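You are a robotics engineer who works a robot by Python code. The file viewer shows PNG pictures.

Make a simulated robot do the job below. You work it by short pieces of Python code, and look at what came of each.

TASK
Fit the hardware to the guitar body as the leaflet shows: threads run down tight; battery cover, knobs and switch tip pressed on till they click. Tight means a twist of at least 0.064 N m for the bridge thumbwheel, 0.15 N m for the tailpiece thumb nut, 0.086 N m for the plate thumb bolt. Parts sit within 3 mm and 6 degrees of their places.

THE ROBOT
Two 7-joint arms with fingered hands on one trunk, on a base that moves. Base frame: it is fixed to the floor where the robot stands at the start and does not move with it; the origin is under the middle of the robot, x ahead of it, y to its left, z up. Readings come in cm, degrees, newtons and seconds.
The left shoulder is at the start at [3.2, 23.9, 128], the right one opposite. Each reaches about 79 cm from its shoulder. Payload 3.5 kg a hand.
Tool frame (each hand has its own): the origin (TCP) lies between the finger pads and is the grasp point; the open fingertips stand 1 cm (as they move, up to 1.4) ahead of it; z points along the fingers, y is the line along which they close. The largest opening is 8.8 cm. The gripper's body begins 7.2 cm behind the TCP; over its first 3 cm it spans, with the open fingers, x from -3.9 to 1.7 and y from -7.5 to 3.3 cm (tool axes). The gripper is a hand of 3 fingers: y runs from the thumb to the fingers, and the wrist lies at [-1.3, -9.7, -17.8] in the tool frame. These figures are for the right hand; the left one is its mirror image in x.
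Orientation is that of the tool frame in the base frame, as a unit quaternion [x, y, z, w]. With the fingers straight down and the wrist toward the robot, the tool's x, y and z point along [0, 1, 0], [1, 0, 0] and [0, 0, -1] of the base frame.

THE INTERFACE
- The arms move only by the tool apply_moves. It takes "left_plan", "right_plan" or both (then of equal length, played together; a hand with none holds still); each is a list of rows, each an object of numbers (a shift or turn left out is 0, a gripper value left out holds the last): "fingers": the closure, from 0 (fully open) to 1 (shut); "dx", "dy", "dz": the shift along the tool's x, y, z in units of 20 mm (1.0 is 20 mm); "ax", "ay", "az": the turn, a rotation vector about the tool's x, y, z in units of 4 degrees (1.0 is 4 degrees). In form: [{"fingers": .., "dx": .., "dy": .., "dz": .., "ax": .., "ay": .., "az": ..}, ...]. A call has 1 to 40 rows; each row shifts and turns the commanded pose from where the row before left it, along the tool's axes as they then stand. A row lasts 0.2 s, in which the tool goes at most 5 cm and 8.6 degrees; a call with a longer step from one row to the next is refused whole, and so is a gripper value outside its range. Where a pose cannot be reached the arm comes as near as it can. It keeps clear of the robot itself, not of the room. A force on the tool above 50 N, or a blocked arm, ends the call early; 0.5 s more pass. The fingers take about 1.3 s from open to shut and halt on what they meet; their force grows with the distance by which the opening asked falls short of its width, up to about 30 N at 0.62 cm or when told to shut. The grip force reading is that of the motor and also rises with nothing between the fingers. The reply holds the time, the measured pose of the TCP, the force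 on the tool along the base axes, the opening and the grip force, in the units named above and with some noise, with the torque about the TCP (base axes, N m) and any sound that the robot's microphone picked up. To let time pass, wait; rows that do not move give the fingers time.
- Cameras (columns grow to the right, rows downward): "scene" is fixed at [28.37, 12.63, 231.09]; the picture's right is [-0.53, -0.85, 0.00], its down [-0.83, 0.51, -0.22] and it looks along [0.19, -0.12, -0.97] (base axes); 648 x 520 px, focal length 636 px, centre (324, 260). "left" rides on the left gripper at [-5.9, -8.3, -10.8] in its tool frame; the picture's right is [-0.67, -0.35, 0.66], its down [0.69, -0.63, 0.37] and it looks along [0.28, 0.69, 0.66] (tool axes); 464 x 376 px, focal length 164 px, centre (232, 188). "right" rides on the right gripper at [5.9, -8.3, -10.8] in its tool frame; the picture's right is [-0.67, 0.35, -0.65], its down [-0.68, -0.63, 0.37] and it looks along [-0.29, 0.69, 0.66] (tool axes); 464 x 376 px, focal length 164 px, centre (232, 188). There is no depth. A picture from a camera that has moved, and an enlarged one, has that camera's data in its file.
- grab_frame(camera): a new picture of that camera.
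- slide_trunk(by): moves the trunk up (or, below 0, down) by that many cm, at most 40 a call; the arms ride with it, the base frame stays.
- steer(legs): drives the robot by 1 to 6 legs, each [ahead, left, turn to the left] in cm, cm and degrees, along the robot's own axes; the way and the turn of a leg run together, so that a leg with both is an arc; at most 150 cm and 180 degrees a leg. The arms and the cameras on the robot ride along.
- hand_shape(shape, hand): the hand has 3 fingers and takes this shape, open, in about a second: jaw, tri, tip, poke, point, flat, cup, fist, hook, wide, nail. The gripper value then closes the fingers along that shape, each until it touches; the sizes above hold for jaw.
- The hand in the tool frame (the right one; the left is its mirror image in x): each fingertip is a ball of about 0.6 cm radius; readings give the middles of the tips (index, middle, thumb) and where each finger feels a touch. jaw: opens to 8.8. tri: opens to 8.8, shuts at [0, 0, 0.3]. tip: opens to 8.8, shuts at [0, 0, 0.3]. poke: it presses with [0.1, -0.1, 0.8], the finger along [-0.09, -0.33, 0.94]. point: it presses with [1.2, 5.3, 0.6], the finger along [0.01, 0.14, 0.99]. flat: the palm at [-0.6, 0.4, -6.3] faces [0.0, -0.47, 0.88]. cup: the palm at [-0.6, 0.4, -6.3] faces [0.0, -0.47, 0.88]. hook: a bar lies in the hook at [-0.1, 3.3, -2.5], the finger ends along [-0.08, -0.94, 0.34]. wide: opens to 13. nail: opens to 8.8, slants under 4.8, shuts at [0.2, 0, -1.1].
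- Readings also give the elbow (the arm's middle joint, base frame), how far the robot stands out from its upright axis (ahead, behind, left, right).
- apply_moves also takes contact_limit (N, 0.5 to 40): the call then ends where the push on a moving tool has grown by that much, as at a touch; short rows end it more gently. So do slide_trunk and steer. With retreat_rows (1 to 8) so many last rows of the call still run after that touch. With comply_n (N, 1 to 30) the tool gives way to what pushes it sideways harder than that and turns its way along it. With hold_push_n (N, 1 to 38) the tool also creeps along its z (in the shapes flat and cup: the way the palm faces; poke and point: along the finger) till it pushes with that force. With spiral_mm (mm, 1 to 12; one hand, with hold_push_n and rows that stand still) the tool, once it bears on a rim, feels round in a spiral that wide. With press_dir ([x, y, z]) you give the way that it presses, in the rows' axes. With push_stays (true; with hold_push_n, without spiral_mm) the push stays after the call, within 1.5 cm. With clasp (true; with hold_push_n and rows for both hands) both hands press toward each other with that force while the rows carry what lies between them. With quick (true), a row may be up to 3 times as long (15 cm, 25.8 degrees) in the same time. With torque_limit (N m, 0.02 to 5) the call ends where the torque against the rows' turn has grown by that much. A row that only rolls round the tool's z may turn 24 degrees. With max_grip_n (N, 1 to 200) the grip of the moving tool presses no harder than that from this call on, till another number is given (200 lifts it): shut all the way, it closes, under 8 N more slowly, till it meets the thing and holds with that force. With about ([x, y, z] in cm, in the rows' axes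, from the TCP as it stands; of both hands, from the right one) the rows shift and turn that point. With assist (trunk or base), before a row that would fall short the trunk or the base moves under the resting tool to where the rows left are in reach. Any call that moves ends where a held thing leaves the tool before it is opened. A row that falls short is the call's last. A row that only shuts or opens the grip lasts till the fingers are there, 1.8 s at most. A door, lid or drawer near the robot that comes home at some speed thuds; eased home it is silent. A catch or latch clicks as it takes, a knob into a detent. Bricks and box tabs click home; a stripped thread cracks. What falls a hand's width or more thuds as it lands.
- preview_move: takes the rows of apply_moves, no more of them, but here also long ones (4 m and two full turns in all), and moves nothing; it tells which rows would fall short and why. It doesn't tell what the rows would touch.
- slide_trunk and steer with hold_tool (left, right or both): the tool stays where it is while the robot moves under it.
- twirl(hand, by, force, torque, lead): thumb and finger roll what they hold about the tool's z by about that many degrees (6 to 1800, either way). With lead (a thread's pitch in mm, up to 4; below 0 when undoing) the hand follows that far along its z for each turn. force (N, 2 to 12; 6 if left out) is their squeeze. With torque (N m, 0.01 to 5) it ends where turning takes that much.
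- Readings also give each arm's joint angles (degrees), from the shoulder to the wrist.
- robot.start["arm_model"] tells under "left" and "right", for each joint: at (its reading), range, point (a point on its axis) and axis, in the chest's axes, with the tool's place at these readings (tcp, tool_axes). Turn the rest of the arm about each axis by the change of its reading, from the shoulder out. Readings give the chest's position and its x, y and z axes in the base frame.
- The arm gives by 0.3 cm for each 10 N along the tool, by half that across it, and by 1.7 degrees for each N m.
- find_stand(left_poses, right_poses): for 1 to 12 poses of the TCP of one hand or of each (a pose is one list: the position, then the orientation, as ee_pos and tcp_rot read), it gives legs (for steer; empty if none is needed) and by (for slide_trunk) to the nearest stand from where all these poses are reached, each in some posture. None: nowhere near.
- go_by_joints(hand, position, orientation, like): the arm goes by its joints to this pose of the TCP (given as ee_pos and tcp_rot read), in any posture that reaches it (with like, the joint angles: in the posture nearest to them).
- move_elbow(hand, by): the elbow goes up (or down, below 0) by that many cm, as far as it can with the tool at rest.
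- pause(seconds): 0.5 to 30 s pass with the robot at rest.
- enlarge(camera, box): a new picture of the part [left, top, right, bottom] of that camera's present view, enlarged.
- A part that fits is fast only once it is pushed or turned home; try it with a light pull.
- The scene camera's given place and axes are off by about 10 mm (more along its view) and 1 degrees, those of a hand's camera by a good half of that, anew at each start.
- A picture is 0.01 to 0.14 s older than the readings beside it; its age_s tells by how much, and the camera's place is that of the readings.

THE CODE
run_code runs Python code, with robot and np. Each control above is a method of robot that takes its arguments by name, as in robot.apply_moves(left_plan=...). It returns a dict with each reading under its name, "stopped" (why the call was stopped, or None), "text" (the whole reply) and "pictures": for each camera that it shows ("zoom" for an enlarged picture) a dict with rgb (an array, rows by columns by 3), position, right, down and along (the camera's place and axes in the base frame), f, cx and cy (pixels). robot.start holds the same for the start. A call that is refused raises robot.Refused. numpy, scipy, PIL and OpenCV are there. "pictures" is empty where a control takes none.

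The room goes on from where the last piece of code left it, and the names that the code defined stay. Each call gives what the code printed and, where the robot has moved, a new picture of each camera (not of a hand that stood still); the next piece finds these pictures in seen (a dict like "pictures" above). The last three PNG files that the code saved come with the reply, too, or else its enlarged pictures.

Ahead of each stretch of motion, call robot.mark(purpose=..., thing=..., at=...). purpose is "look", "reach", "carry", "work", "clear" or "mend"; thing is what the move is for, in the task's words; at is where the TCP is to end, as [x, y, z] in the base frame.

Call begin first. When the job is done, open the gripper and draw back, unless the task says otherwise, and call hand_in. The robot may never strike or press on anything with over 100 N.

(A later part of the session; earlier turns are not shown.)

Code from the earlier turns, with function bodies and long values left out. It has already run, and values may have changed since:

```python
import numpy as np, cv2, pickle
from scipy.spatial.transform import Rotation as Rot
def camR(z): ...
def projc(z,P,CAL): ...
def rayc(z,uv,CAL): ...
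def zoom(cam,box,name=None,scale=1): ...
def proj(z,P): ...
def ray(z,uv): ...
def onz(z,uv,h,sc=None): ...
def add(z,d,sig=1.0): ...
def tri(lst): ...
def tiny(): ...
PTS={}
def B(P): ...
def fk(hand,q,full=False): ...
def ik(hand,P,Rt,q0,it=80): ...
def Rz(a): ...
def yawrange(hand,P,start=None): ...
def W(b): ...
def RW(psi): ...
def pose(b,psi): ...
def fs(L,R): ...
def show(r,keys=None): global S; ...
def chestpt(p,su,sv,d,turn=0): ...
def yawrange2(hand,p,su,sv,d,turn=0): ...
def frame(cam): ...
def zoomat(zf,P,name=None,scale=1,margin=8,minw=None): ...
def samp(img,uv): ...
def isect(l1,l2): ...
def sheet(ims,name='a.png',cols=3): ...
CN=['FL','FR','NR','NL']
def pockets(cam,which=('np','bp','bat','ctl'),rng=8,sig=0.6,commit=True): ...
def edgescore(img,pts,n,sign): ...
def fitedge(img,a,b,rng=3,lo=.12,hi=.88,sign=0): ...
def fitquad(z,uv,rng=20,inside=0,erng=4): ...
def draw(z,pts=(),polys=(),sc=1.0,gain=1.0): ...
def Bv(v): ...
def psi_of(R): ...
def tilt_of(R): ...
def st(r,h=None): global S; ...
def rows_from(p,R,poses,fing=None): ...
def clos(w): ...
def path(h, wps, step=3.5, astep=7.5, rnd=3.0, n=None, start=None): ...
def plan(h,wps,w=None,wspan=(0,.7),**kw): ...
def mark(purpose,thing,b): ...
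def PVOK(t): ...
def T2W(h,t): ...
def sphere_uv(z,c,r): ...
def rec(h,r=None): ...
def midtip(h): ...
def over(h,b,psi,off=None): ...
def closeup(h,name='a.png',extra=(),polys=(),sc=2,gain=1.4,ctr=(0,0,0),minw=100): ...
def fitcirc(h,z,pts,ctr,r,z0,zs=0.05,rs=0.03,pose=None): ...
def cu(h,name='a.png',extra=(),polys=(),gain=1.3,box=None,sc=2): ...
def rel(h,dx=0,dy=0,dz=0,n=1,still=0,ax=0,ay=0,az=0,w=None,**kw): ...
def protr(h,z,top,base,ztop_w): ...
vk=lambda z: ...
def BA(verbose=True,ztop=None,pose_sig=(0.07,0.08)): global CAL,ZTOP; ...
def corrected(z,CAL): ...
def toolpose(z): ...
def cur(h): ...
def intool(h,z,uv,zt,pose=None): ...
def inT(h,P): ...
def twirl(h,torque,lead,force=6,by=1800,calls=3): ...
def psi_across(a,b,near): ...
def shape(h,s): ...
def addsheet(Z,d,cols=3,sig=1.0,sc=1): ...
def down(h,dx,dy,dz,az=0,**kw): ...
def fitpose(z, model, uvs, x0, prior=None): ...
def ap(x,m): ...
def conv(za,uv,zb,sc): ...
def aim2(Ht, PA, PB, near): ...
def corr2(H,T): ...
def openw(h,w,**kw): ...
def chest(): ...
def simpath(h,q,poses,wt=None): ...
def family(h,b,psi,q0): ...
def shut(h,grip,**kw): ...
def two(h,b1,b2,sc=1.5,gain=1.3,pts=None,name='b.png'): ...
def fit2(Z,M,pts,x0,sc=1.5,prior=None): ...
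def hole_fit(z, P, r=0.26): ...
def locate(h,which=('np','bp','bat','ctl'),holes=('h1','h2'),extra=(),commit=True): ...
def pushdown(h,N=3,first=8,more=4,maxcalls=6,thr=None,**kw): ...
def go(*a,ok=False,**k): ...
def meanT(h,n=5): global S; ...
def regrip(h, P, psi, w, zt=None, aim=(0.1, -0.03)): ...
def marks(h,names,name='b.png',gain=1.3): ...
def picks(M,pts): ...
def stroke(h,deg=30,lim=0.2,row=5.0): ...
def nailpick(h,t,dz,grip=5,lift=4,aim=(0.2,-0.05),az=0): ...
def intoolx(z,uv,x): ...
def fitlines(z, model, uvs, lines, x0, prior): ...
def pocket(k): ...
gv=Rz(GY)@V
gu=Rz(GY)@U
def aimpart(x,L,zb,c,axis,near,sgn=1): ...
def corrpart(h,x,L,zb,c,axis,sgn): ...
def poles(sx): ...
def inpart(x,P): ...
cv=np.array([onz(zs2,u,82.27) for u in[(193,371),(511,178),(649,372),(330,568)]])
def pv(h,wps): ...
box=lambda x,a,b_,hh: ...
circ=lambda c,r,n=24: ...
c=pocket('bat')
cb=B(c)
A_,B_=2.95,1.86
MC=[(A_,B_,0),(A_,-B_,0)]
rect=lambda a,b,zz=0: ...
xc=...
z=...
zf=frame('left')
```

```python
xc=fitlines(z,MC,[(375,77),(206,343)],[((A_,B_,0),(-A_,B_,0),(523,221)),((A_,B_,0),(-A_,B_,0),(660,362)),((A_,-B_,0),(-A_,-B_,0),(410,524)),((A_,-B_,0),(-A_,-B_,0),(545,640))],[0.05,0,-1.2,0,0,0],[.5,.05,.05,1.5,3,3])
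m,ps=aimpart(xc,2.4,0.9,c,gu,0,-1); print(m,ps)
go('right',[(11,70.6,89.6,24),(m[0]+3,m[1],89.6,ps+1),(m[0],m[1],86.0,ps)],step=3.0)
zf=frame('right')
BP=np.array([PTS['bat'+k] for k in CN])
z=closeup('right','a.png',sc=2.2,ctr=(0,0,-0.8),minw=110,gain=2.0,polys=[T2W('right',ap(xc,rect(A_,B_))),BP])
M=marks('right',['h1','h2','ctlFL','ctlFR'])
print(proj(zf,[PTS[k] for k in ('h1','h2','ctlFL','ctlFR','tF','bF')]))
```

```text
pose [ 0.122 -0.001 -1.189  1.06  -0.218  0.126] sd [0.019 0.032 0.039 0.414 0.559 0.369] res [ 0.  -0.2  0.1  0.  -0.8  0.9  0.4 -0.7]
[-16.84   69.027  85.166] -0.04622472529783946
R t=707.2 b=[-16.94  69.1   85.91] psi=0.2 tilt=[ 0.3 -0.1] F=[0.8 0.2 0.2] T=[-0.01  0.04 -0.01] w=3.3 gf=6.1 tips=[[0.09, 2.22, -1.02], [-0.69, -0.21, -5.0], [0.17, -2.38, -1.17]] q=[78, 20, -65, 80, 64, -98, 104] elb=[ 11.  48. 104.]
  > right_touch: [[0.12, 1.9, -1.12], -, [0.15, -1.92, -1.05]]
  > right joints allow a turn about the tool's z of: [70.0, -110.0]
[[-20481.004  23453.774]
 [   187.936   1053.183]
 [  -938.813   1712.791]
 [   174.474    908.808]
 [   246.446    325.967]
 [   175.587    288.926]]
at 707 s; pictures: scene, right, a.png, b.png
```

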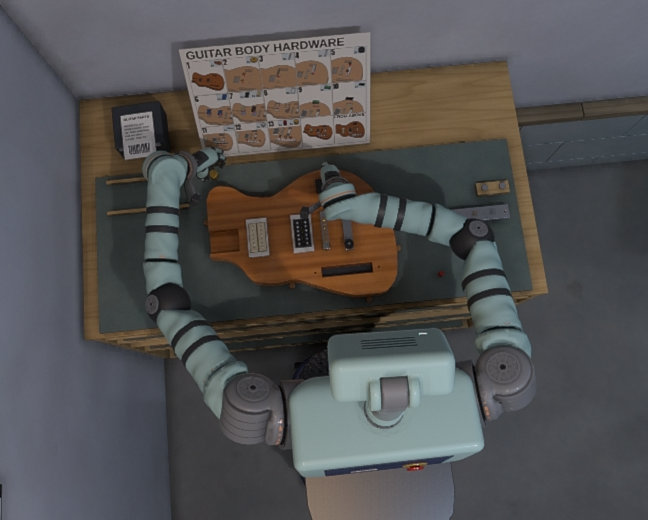

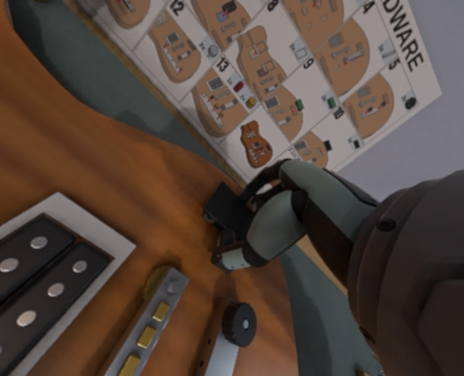

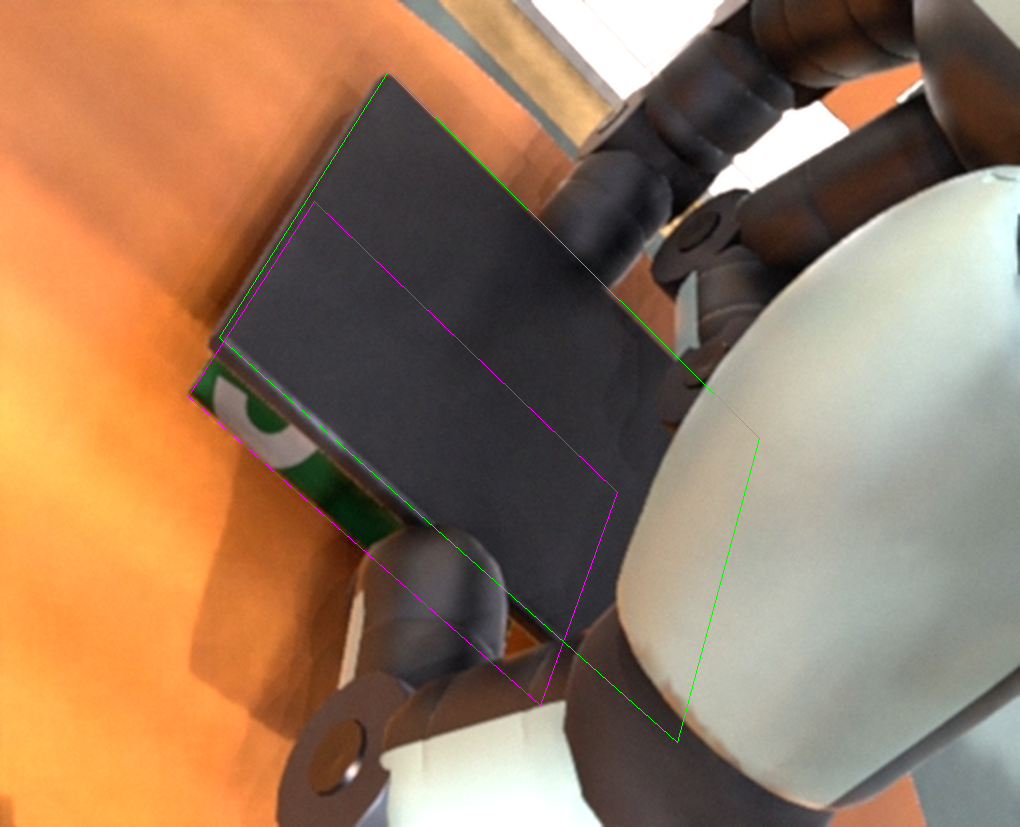

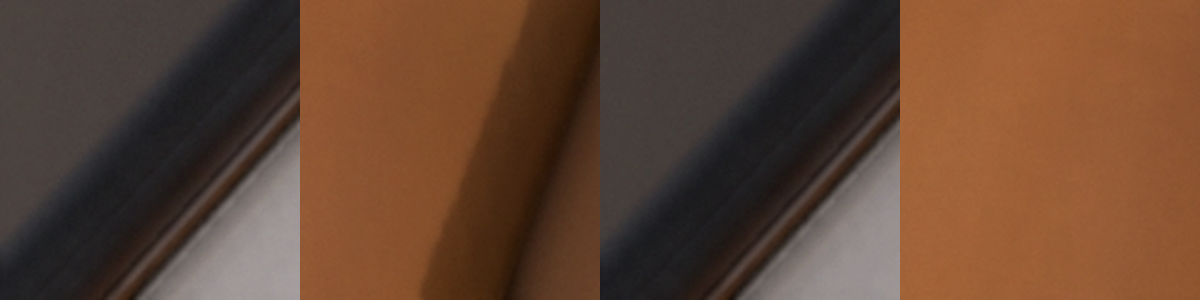

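```python
zf=frame('left'); P=T2W('right',ap(xc,rect(A_,B_))); print(proj(zf,P))
zl=zoomat(zf,P,minw=77); draw(zl,[],[],sc=2.2,gain=1.8).save('b.png')
locate('right',which=(),holes=(),extra=[('batNL',z,np.array((188,395))/2.2)],commit=False)
d,az=corrpart('right',xc,2.4,0.9,c,gu,-1)
```

```text
[[312.416 -20.006]
 [315.83  -49.437]
 [357.022 -91.234]
 [358.04  -61.466]]
locate right 1 corr [ 0.007  0.009 -0.    -0.002  0.002 -0.001] res {'batNL': 0.0}
corr [-0.08  -0.072  0.745] 0.26968048842962844
at 707 s; pictures: b.png
```

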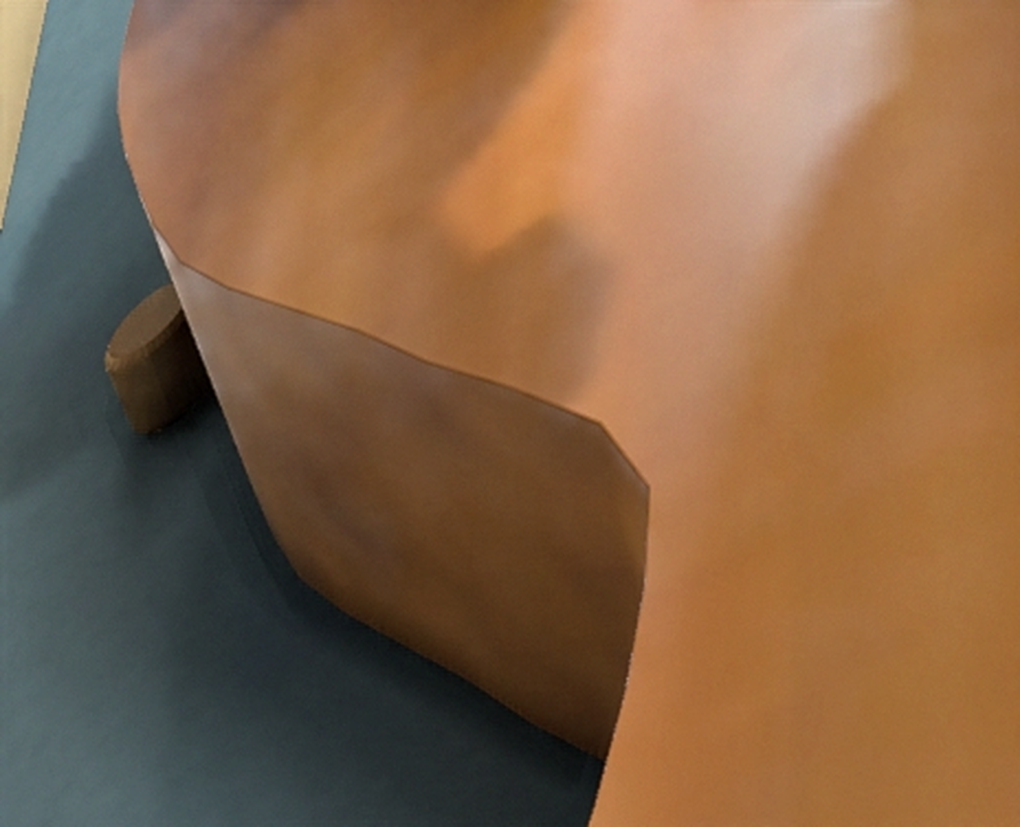

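```python
down('right',d[0],d[1],d[2]-0.15,az=az)
pushdown('right',3,first=5,more=3)
z=closeup('right','a.png',sc=2.2,ctr=(0,0,-0.8),minw=110,gain=2.0,polys=[T2W('right',ap(xc,rect(A_,B_))),BP])
```

```text
R t=707.9 b=[-16.88  69.    85.4 ] psi=-0.2 tilt=[ 0.2 -0.2] F=[-0.4 -0.2  0.3] T=[ 0.01  0.03 -0.03] w=3.3 gf=5.8 tips=[[0.09, 2.22, -1.02], [-0.69, -0.21, -5.0], [0.17, -2.38, -1.17]] q=[78, 20, -65, 80, 63, -98, 105] elb=[ 11.  48. 103.]
  > right_touch: [[0.08, 1.86, -1.03], -, [0.09, -1.89, -1.1]]
  > right joints allow a turn about the tool's z of: [70.0, -110.0]
R t=709.1 b=[-16.79  68.98  85.02] psi=-0.3 tilt=[ 0.3 -0.1] F=[0.5 0.3 3.2] T=[ 0.04  0.01 -0.05] w=3.27 gf=5.7 tips=[[0.09, 2.27, -1.09], [-0.69, -0.21, -5.0], [0.17, -2.38, -1.17]] q=[77, 20, -65, 80, 63, -97, 105] elb=[ 11.  48. 103.]
  > left_mean force: [0.15, -0.07, 0.02]
  > right_mean force: [0.3, -0.13, 1.01]
  > right_touch: [[0.24, 1.92, -0.93], -, [0.08, -1.88, -1.11]]
  > right joints allow a turn about the tool's z of: [70.0, -110.0]
at 709 s; pictures: scene, right, a.png
```

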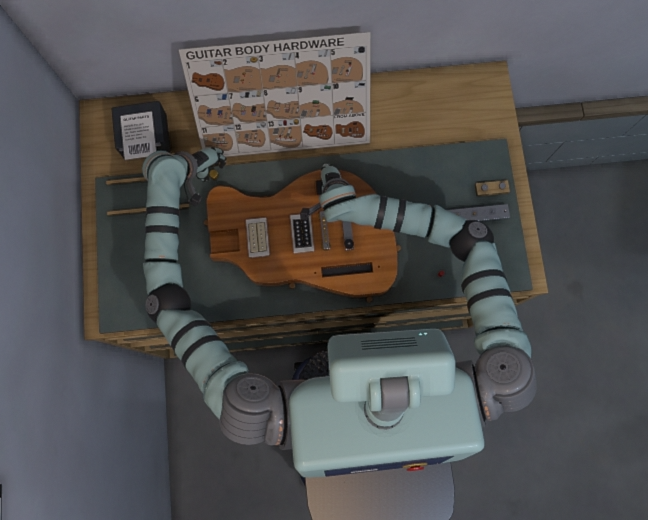

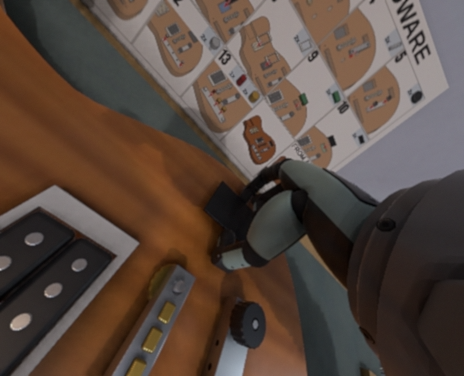

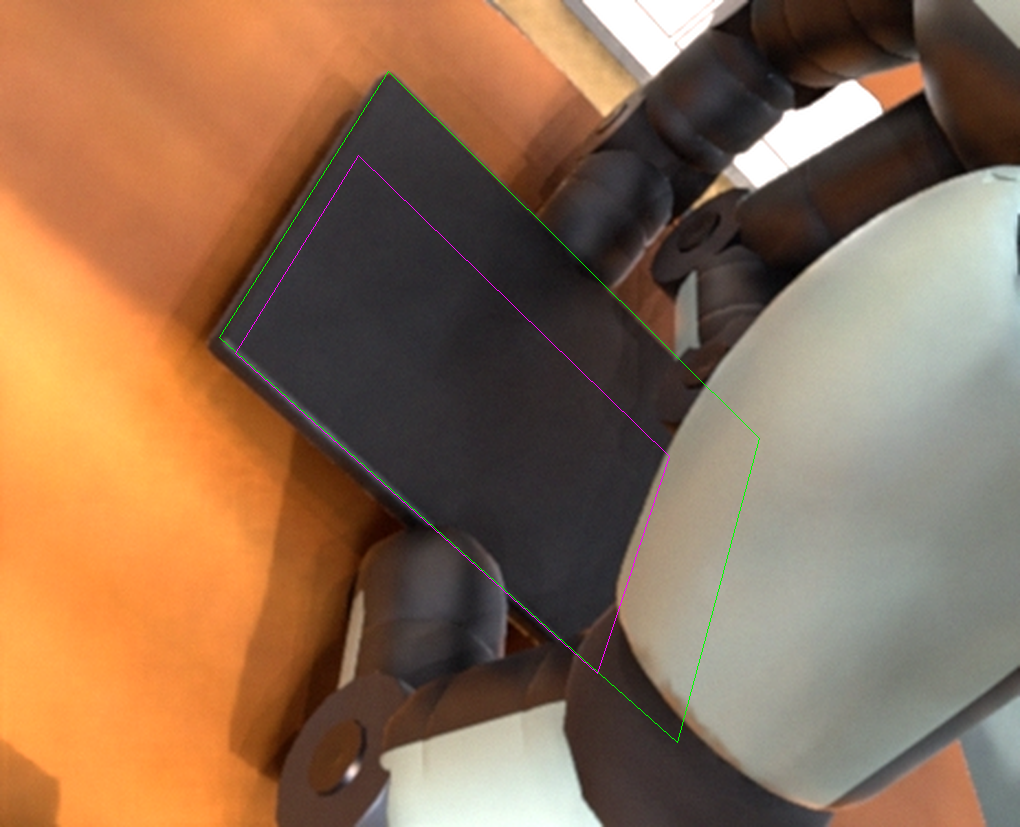

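```python
mark('clear','battery cover',(-16.85,69.0,88))
openw('right',4.2)
rel('right',dz=-2.6,n=2)
CVT=lambda hz:np.array([c+a*gu+b*gv+np.array([0,0,hz]) for a,b,_ in rect(A_,B_)])
z=closeup('right','a.png',sc=2.2,ctr=(0,0,1.5),minw=100,gain=2.0,polys=[CVT(0.2)])
```

```text
R t=710.4 b=[-16.83  68.93  85.03] psi=-0.3 tilt=[ 0.3 -0.2] F=[ 0.2 -0.2  3.5] T=[0.03 0.01 0.01] w=4.27 gf=0.0 tips=[[0.11, 2.51, -1.13], [-0.69, -0.21, -5.0], [0.0, -2.91, -1.18]] q=[78, 20, -65, 80, 63, -97, 105] elb=[ 11.  48. 103.]
  > left_mean force: [0.02, 0.01, 0.22]
  > right_mean force: [0.06, 0.07, 2.48]
  > right_touch: [[0.25, 2.34, -0.33], -, [-0.33, -2.48, -0.39]]
  > right joints allow a turn about the tool's z of: [70.0, -110.0]
R t=711.3 b=[-16.94  69.09  87.6 ] psi=-0.3 tilt=[ 0.3 -0.1] F=[-0.  -0.2  0.1] T=[ 0.02 -0.01 -0.03] w=4.22 gf=0.1 tips=[[0.03, 2.72, -1.03], [-0.73, -0.29, -4.23], [-0.05, -2.78, -1.17]] q=[79, 20, -63, 82, 66, -101, 105] elb=[ 11.  48. 104.]
  > right joints allow a turn about the tool's z of: [70.0, -110.0]
at 711 s; pictures: scene, right, a.png
```

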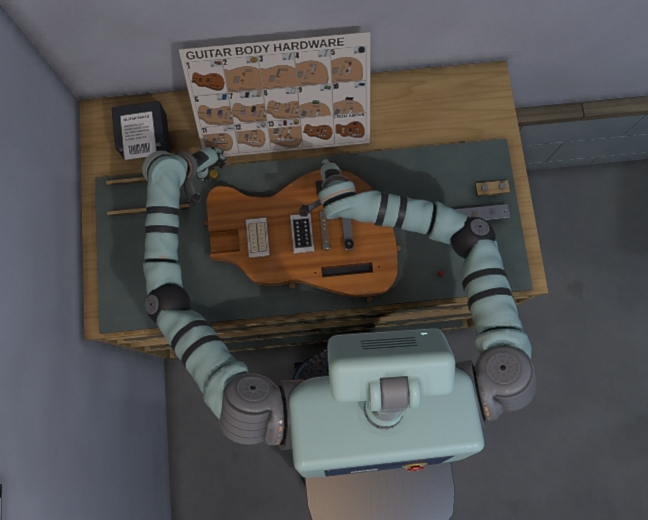

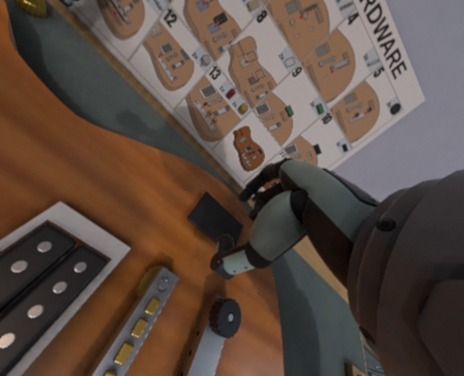

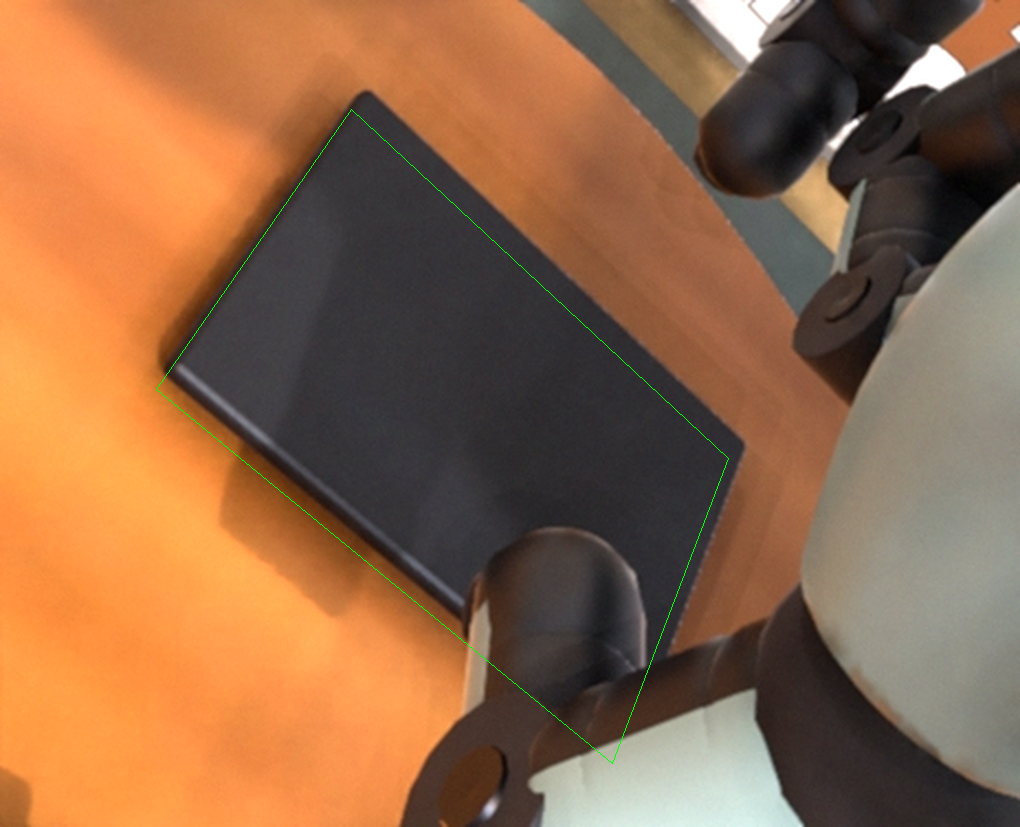

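```python
def fitcover(z,uvs,model,sxy=0.05):
    p,R=toolpose(z); t=inT(z['cam'],c); 
    Rg=np.array([-gu,gv,[0,0,-1.]]).T; rv=np.degrees(Rot.from_matrix(R.T@Rg).as_rotvec())
    x=fitpose(z,model,uvs,np.r_[t+[0,0,-0.4],rv],[sxy,sxy,1,5,5,1]); print('top above wood',t[2]-x[2],'dxy',x[:2]-t[:2],'tilt',x[3:]-rv); return x
fitcover(z,[(367,87),(176,365),(747,446)],[(A_,B_,0),(A_,-B_,0),(-A_,B_,0)])
mark('work','battery cover',(cb[0],cb[1],86.5))
shape('right','poke')
t=inT('right',c+np.array([0,0,.5])); print(t)
tiny()
```

```text
pose [ 0.117 -0.055  1.519  1.342  0.467  0.085] sd [0.02  0.037 0.058 0.663 0.429 0.219] res [ 0.3  0.4  0.   0.1 -0.  -0.1]
top above wood 0.629759045271564 dxy [0.091 0.025] tilt [1.478 0.139 0.236]
R t=712.9 b=[-16.86  69.01  87.6 ] psi=-0.3 tilt=[ 0.3 -0.2] F=[ 0.1 -0.2 -0.7] T=[-0.02  0.04  0.01] w=0.01 gf=0.1 tips=[[0.05, 0.37, 0.42], [-0.84, -0.28, -3.48], [1.02, 0.14, -3.11]] q=[79, 21, -63, 82, 66, -101, 105] elb=[ 11.  48. 104.]
[0.104 0.008 1.646]
at 713 s; pictures: scene, right, t.png
```

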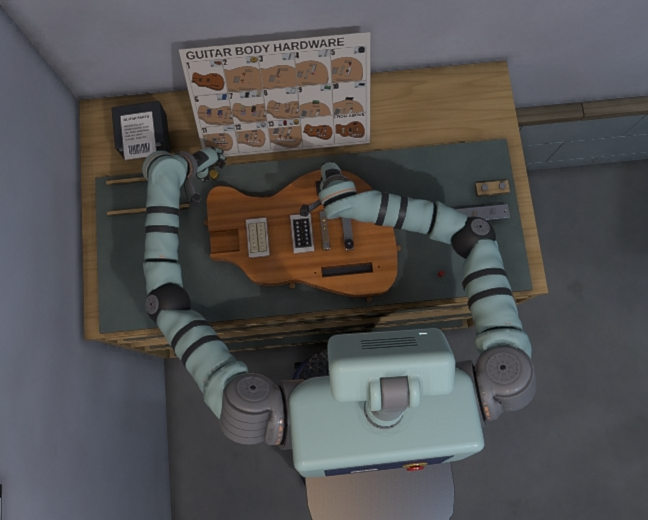

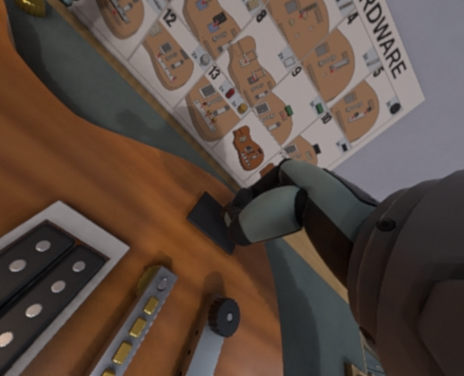

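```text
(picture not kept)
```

```python
rel('right',dx=0.05,dy=-0.3,dz=0.35,n=1)
r=st(robot.apply_moves(right_plan=[{'dx':0}]*8,hold_push_n=20,press_dir=[0,0,1]),'right')
print(r['text'])
z=closeup('right','a.png',sc=2.2,ctr=(0,0,1.0),minw=100,gain=2.0,polys=[CVT(0.2)])
```

```text
R t=713.6 b=[-16.75  68.71  87.32] psi=-0.4 tilt=[ 0.3 -0. ] F=[-0.5 -0.3 -0.3] T=[-0.01  0.02 -0.03] w=0.01 gf=0.0 tips=[[0.14, 0.1, 0.28], [-0.82, -0.37, -3.85], [0.63, -0.26, -3.35]] q=[79, 20, -63, 82, 66, -101, 106] elb=[ 11.  48. 104.]
  > right joints allow a turn about the tool's z of: [70.0, -110.0]
R t=715.3 b=[-17.05  68.81  86.63] psi=-0.2 tilt=[0.  0.3] F=[ 1.6  2.6 18.4] T=[0.09 0.05 0.01] w=0.01 gf=0.0 tips=[[0.13, -0.14, 0.12], [-0.82, -0.37, -3.85], [0.55, -0.19, -3.5]] q=[78, 20, -64, 81, 64, -99, 105] elb=[ 11.  48. 104.]
  > left_mean force: [0.0, 0.13, 0.05]
  > right_mean force: [2.51, -1.23, 15.73]
  > right_touch: [[0.35, 0.08, 0.82], -, -]
  > right joints allow a turn about the tool's z of: [70.0, -110.0]
  > heard: snap
time_s: 715.3
left_ee_pos: [88.04, 8.42, 84.72]
left_tcp_rot: [0.985, 0.174, 0.0, 0.002]
left_contact_force: [-1.0, 0.5, 0.7]
left_mean force: [0.0, 0.13, 0.05]
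left_wrist_torque: [-0.04, 0.01, 0.01]
left_gripper_width: 3.51
left_finger_force: 0.0
left_shape: tri
left_fingertips: [[-0.72, 2.3, 0.3], [0.79, 2.3, 0.33], [0.05, -2.37, 0.19]]
left_joint angles: [58.0, 45.4, -23.4, 55.8, 100.4, -80.4, -19.5]
left_elbow: [59.65, 30.46, 101.18]
right_ee_pos: [69.61, -13.56, 86.52]
right_tcp_rot: [0.844, 0.536, 0.002, 0.001]
right_contact_force: [1.7, -2.5, 18.4]
right_mean force: [2.51, -1.23, 15.73]
right_wrist_torque: [0.01, -0.1, 0.01]
right_gripper_width: 0.01
right_finger_force: 0.0
right_shape: poke
right_fingertips: [[0.13, -0.14, 0.12], [-0.82, -0.37, -3.85], [0.55, -0.19, -3.5]]
right_touch: [[0.35, 0.08, 0.82], -, -]
right_joint angles: [78.7, 20.5, -64.1, 81.7, 64.8, -99.8, 105.7]
right_elbow: [39.05, -29.85, 103.8]
right joints allow a turn about the tool's z of: [70.0, -110.0]
trunk travel left (down, up): [-20.5, 25.0]
robot x, y, heading: [15.87, 7.02, -24.8]
stands out: [70.1, 25.7, 47.5, 31.4]
chest position: [17.51, 6.22, 112.68]
chest axes: [[0.8972, -0.409, -0.1665], [0.4147, 0.91, -0.0008], [0.1519, -0.0683, 0.986]]
heard: snap
at 715 s; pictures: scene, right, a.png
```

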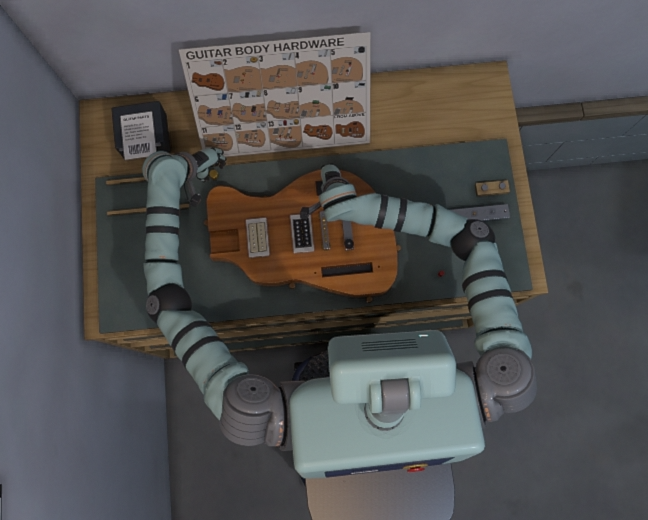

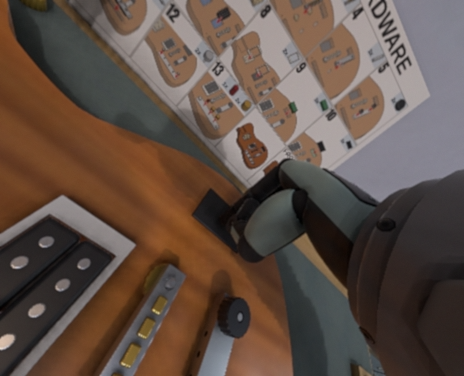

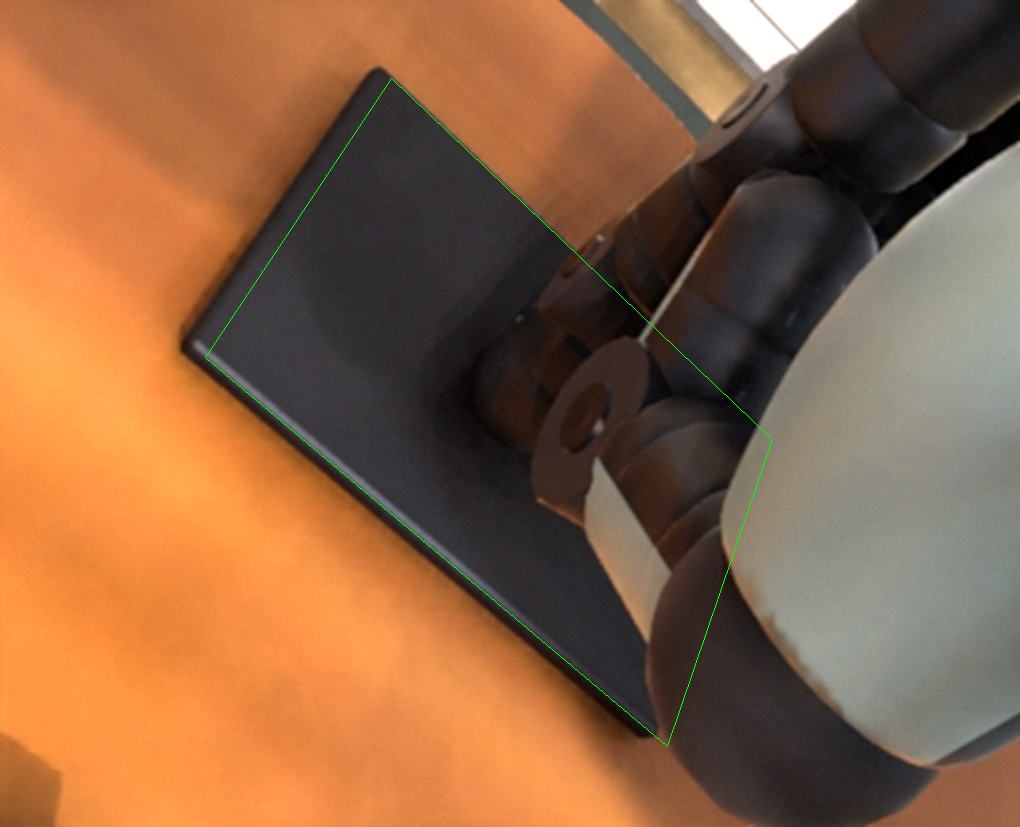

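```python
mark('clear','battery cover',(-16.9,68.8,90))
rel('right',dz=-3.6,n=2)
z=closeup('right','a.png',sc=2.2,ctr=(0,0,4.0),minw=90,gain=2.0,polys=[CVT(0.25)])
cc=B(pocket('ctl')); pc=B((PTS['ph1']+PTS['ph2'])/2); print(cc,pc)
pv('right',[(-14,68.5,91,0),(19.3,59.4,90,0),(19.3,59.4,83.4,0),(19.3,59.4,90,0),(14,57.5,92,30),(-13,49,92,176),(-16.2,48.4,86.5,180)])
```

```text
R t=716.3 b=[-16.94  68.67  89.46] psi=-0.3 tilt=[ 0.2 -0.2] F=[ 0.6 -1.3 -0.2] T=[ 0.01 -0.02  0.  ] w=0.01 gf=0.1 tips=[[0.16, 0.08, 0.33], [-0.82, -0.37, -3.85], [0.55, -0.19, -3.5]] q=[80, 21, -62, 83, 69, -104, 107] elb=[ 11.  48. 105.]
  > right joints allow a turn about the tool's z of: [60.0, -120.0]
[-14.698  48.42   85.455] [17.773 59.406 83.336]
(-16.2, 48.4, 86.5, 180) 26 every row is in reach
at 716 s; pictures: scene, right, a.png
```

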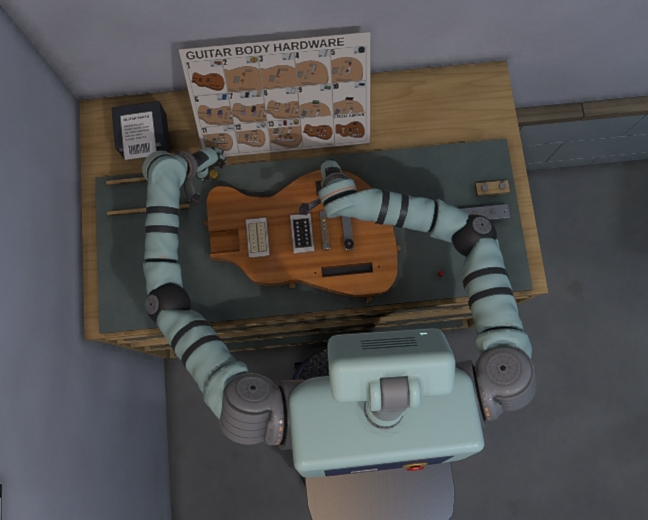

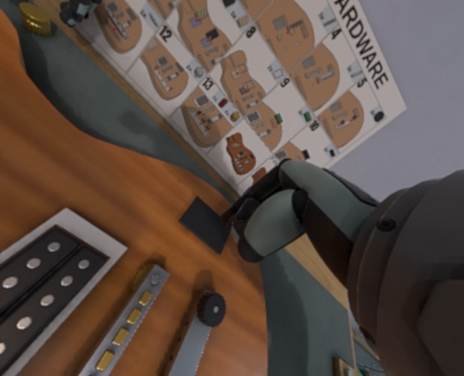

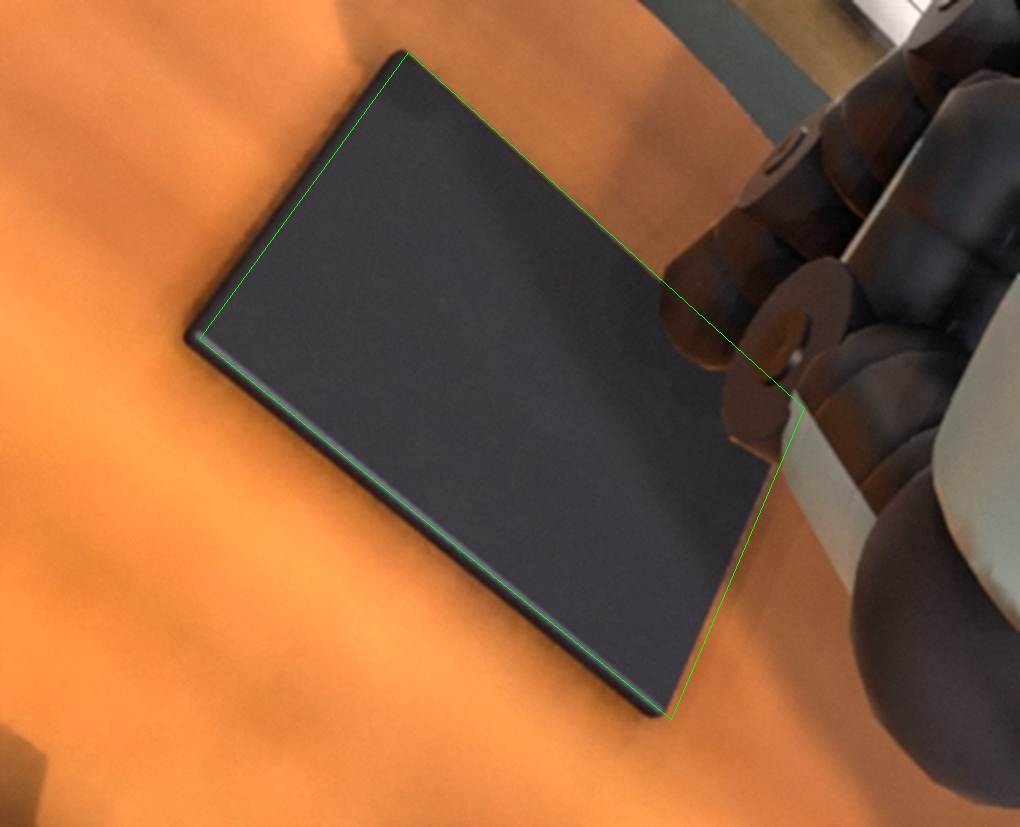

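```python
mark('reach','control plate',(19.2,59.4,83.4))
go('right',[(-12,69,91,0),(16,60.5,90.5,0),(19.2,59.4,88.0,0.2)])
shape('right','jaw')
zf=frame('right'); z1=zoomat(zf,[PTS['ph1'],PTS['ph2']],margin=25); z1['scale']=2.6
pu=(PTS['ph2']-PTS['ph1']); pu/=np.linalg.norm(pu); pvv=np.cross([0,0,1],pu); pcw=(PTS['ph1']+PTS['ph2'])/2
PLT=np.array([pcw+a*pu+b*pvv for a,b,_ in rect(8.5,1.65)])
draw(z1,[proj(z1,PTS[k])[0] for k in('ph1','ph2')],[proj(z1,PLT)],sc=2.6,gain=1.4).save('a.png')
```

```text
R t=720.0 b=[19.27 59.33 87.87] psi=0.3 tilt=[-0.   0.1] F=[-0.3  0.3 -0.6] T=[-0.01 -0.   -0.01] w=0.01 gf=0.0 tips=[[0.19, -0.11, 0.29], [-0.82, -0.37, -3.85], [0.55, -0.19, -3.5]] q=[41, 86, -43, 123, 67, -66, 78] elb=[ 40.  28. 112.]
  > right joints allow a turn about the tool's z of: [60.0, -140.0]
R t=720.9 b=[19.25 59.33 87.87] psi=0.4 tilt=[-0.1  0.1] F=[0.1 0.5 0.5] T=[0.01 0.02 0.  ] w=7.79 gf=0.1 tips=[[0.51, 4.88, 0.29], [-0.98, 4.33, 0.31], [-0.06, -4.74, 0.12]] q=[41, 86, -43, 123, 67, -66, 78] elb=[ 40.  28. 112.]
at 721 s; pictures: scene, right, a.png
```

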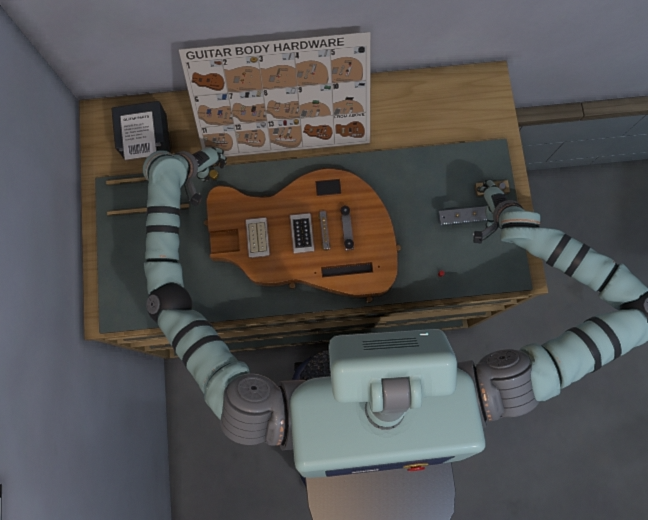

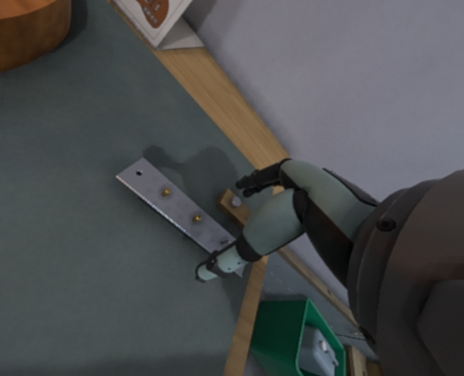

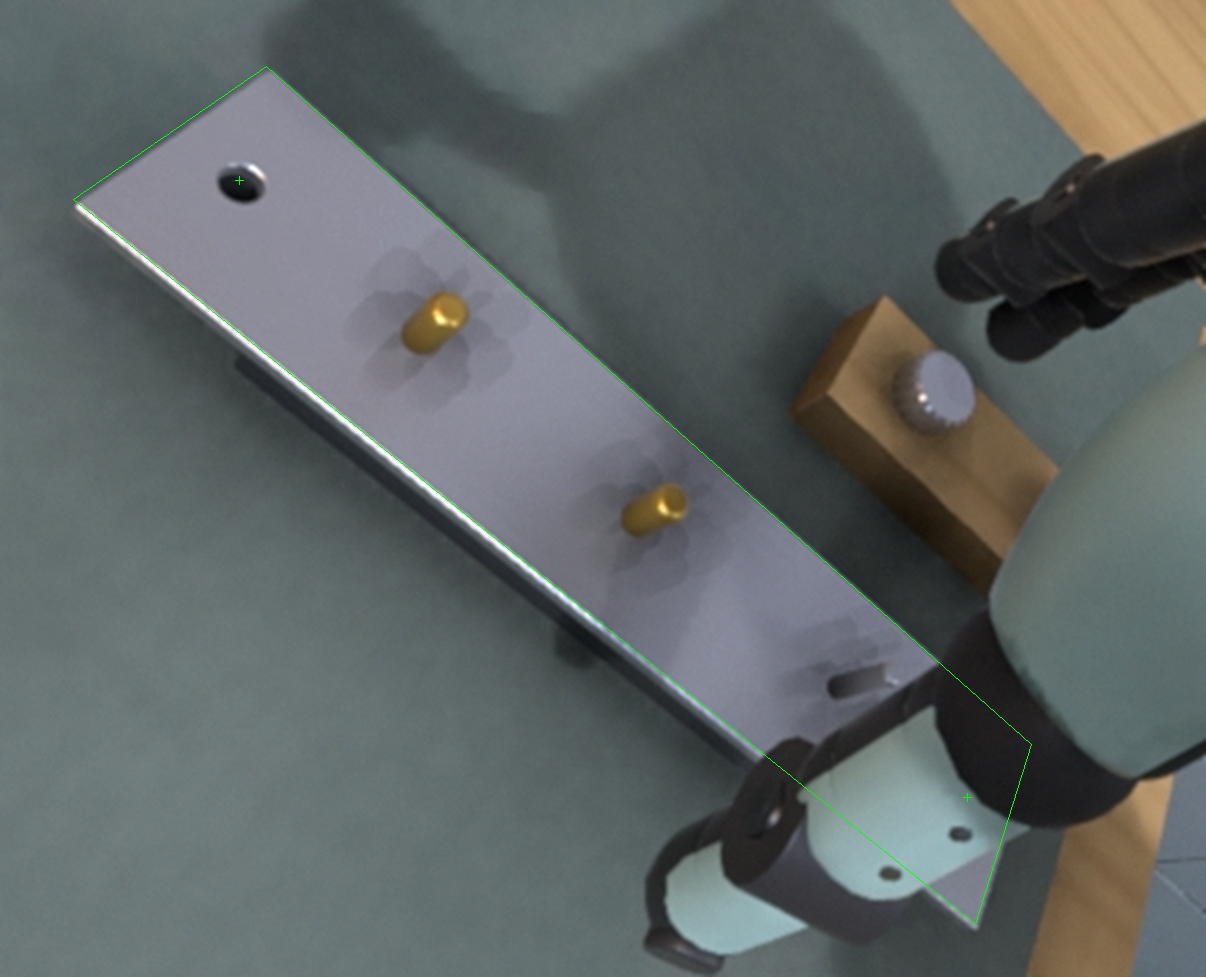

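```python
add(z1,{'ph1':(242,183),'sA':(450,309),'sB':(672,501),'sC':(893,679),'bolt1':(946,388)},1.0)
go('right',[(19.15,59.42,85.0,0.2)],w=4.5,wspan=(0,.6),n=4)
zf=frame('right'); z2=zoomat(zf,[PTS['ph1'],PTS['ph2']],margin=25); z2['scale']=2.6
draw(z2,[proj(z2,PTS[k])[0] for k in('ph1','ph2')],[proj(z2,PLT)],sc=2.6,gain=1.4).save('a.png')
zb=zoomat(zf,[PTS['bolt1']]); zb['scale']=2; draw(zb,[proj(zb,PTS['bolt1'])[0]],sc=2,gain=1.6).save('b.png')
```

```text
R t=722.4 b=[19.08 59.52 85.01] psi=-0.2 tilt=[-0.1  0. ] F=[ 0.4 -0.1 -0.4] T=[ 0.01 -0.    0.02] w=4.81 gf=3.6 tips=[[0.57, 3.03, 0.39], [-0.87, 2.86, 0.38], [-0.01, -2.75, 0.33]] q=[38, 83, -44, 121, 62, -65, 79] elb=[ 39.  28. 109.]
  > right joints allow a turn about the tool's z of: [60.0, -280.0]
at 722 s; pictures: scene, right, a.png, b.png
```

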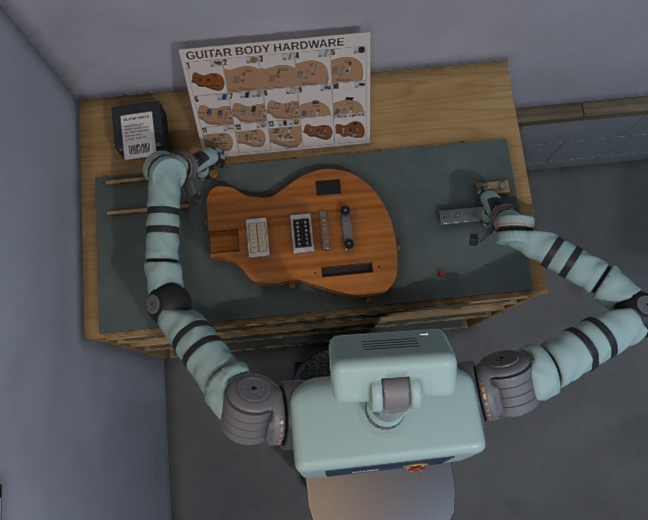

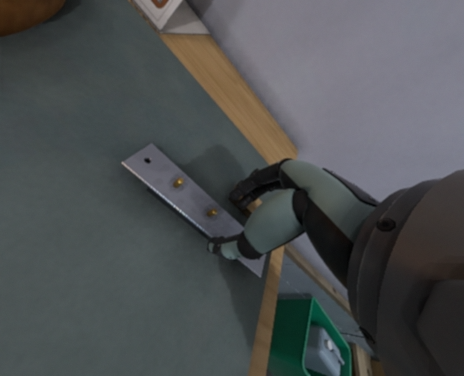

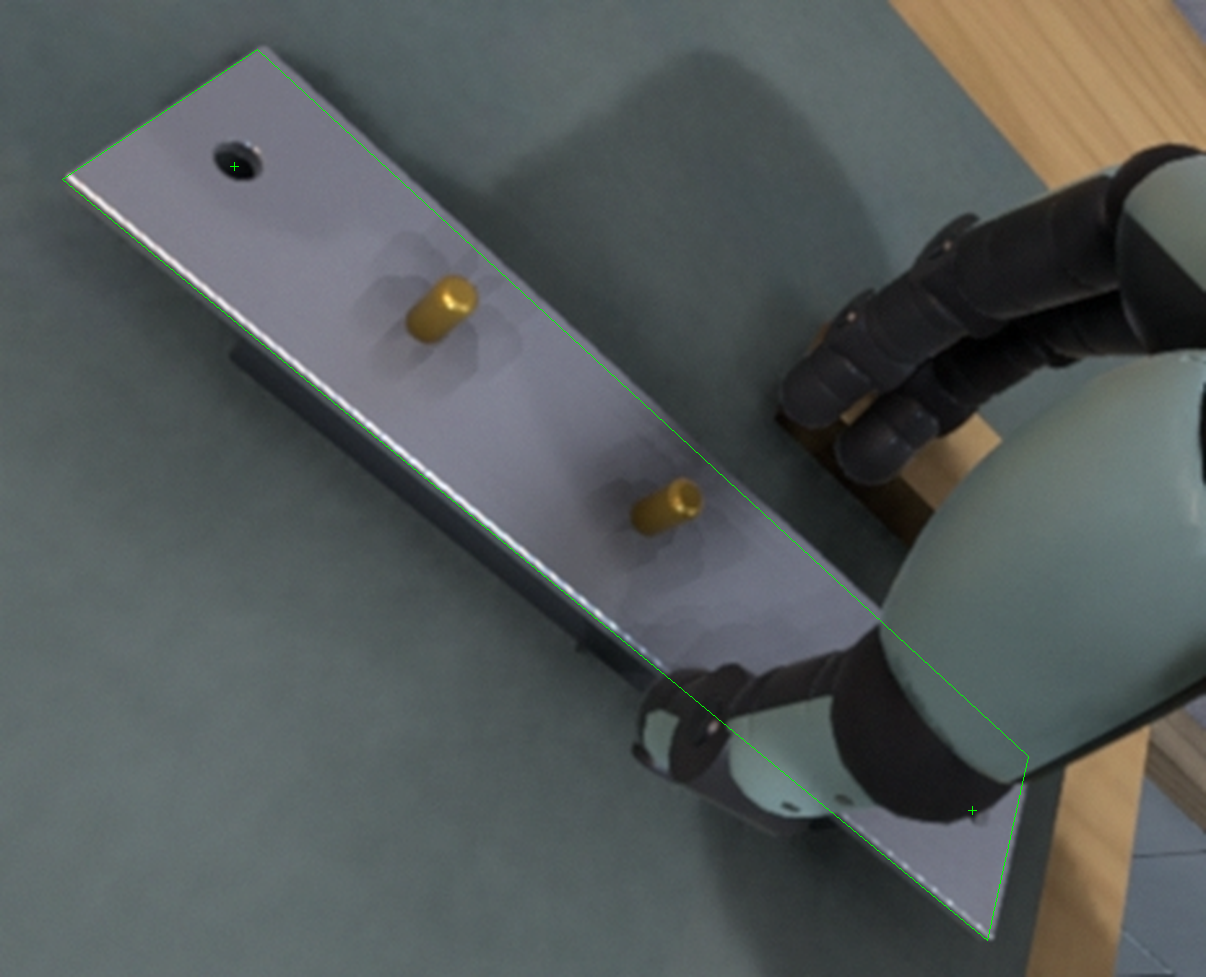

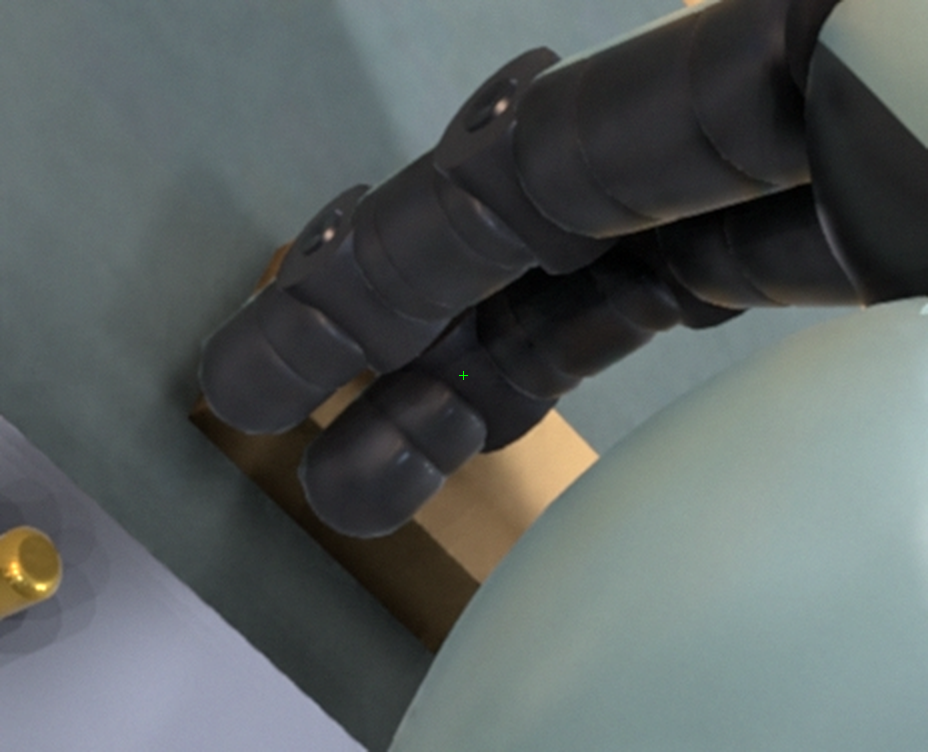

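```python
add(z2,{'ph1':(238,161),'sA':(459,293),'sB':(685,494)},1.0)
add(z1,{'pFL':(267,67),'pNL':(76,204),'pNR':(977,929),'pbNL':(235,365)},1.2); add(z2,{'pFL':(264,44),'pNL':(66,177),'pNR':(990,940),'pbNL':(230,356)},1.2)
sd=BA(False)
for k in ['ph1','ph2','sA','sB','pFL','pNL','pNR','pbNL','bolt1']: print(k,B(PTS[k]),sd[k])
MP=[(8.5,1.65,0),(8.5,-1.65,0),(-8.5,-1.65,0),(7.5,0,0)]
xp=fitpose(z2,MP,[(264,44),(66,177),(990,940),(238,161)],[1.3,0,1.67,0,0,0],[1,1,.5,.4,.4,2])
xp1=fitpose(z1,MP,[(267,67),(76,204),(977,929),(242,183)],[1.3,0,4.5,0,0,0],[1,1,.5,.4,.4,2])
print(inT('right',[PTS[k] for k in('ph1','ph2','sA','sB','pbNL')]))
for zz,xx,L in((z1,xp1,[(420,335),(639,519),(838,686)]),(z2,xp,[(426,323),(649,516)])):
    print([np.round(Rot.from_rotvec(np.radians(xx[3:])).inv().apply(intool('right',zz,u,xx[2])-xx[:3]),2) for u in L])
tiny()
```

```text
ph1 [10.287 59.392 83.393] [0.036 0.032 0.053]
ph2 [25.288 59.435 83.286] [0.101 0.092 0.201]
sA [13.366 59.273 84.629] [0.325 0.175 0.562]
sB [17.469 59.299 84.593] [0.247 0.319 0.546]
pFL [ 9.359 60.812 83.735] [0.515 0.067 0.679]
pNL [ 9.281 57.775 83.26 ] [0.444 0.044 0.806]
pNR [26.068 57.617 83.54 ] [0.07  0.649 0.633]
pbNL [11.873 58.041 81.841] [0.459 0.146 1.022]
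bolt1 [21.286 65.822 83.505] [0.045 0.054 0.08 ]
pose [ 1.295 -0.098  1.607 -0.235  0.254 -0.234] sd [0.022 0.028 0.042 0.377 0.341 0.235] res [-0.6  0.5  0.2 -0.9  0.2  0.   0.1  0.5]
pose [ 1.419  0.041  4.516 -0.102  0.205  0.285] sd [0.021 0.028 0.048 0.382 0.358 0.218] res [ 0.5  0.6 -0.3 -0.7  0.2 -0.2 -0.3  0.2]
[[ 8.812 -0.102  1.606]
 [-6.189 -0.008  1.688]
 [ 5.735 -0.21   0.365]
 [ 1.632 -0.17   0.394]
 [ 7.22  -1.449  3.155]]
[array([4.43, 0.01, 0.02]), array([0.2 , 0.03, 0.  ]), array([-4.2 ,  0.05, -0.01])]
[array([4.43, 0.06, 0.02]), array([0.21, 0.09, 0.  ])]
at 722 s; pictures: t.png
```

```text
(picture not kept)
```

```python
down('right',0.05,-0.1,1.6)
shut('right',16)
zf=frame('right'); z3=zoomat(zf,[PTS['ph1'],PTS['ph2']],margin=25); z3['scale']=2.6
draw(z3,[proj(z3,PTS[k])[0] for k in('ph1','ph2')],[proj(z3,PLT)],sc=2.6,gain=1.4).save('a.png')
```

```text
R t=723.4 b=[19.03 59.24 83.43] psi=-0.2 tilt=[-0.1 -0.1] F=[ 0.6 -0.7 -0.2] T=[-0.    0.01  0.02] w=4.54 gf=0.1 tips=[[0.5, 2.87, 0.32], [-0.91, 2.89, 0.32], [-0.03, -2.93, 0.29]] q=[37, 81, -45, 120, 59, -64, 80] elb=[ 39.  29. 109.]
  > right joints allow a turn about the tool's z of: [60.0, -280.0]
R t=725.2 b=[19.03 59.25 83.4 ] psi=-0.2 tilt=[-0.1 -0.1] F=[-1.1  0.4  0.8] T=[ 0.04 -0.01  0.  ] w=2.34 gf=16.1 tips=[[0.47, 1.49, 0.27], [-1.05, 1.69, 0.16], [-0.01, -1.56, 0.14]] q=[37, 81, -45, 120, 59, -64, 80] elb=[ 39.  29. 109.]
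  > left_mean force: [-0.05, 0.15, 0.03]
  > right_mean force: [-0.08, -0.09, -0.01]
  > right_touch: [[0.41, 1.44, -0.16], [-1.01, 1.31, 0.2], [0.02, -1.27, -0.18]]
  > right joints allow a turn about the tool's z of: [60.0, -280.0]
at 725 s; pictures: scene, right, a.png
```

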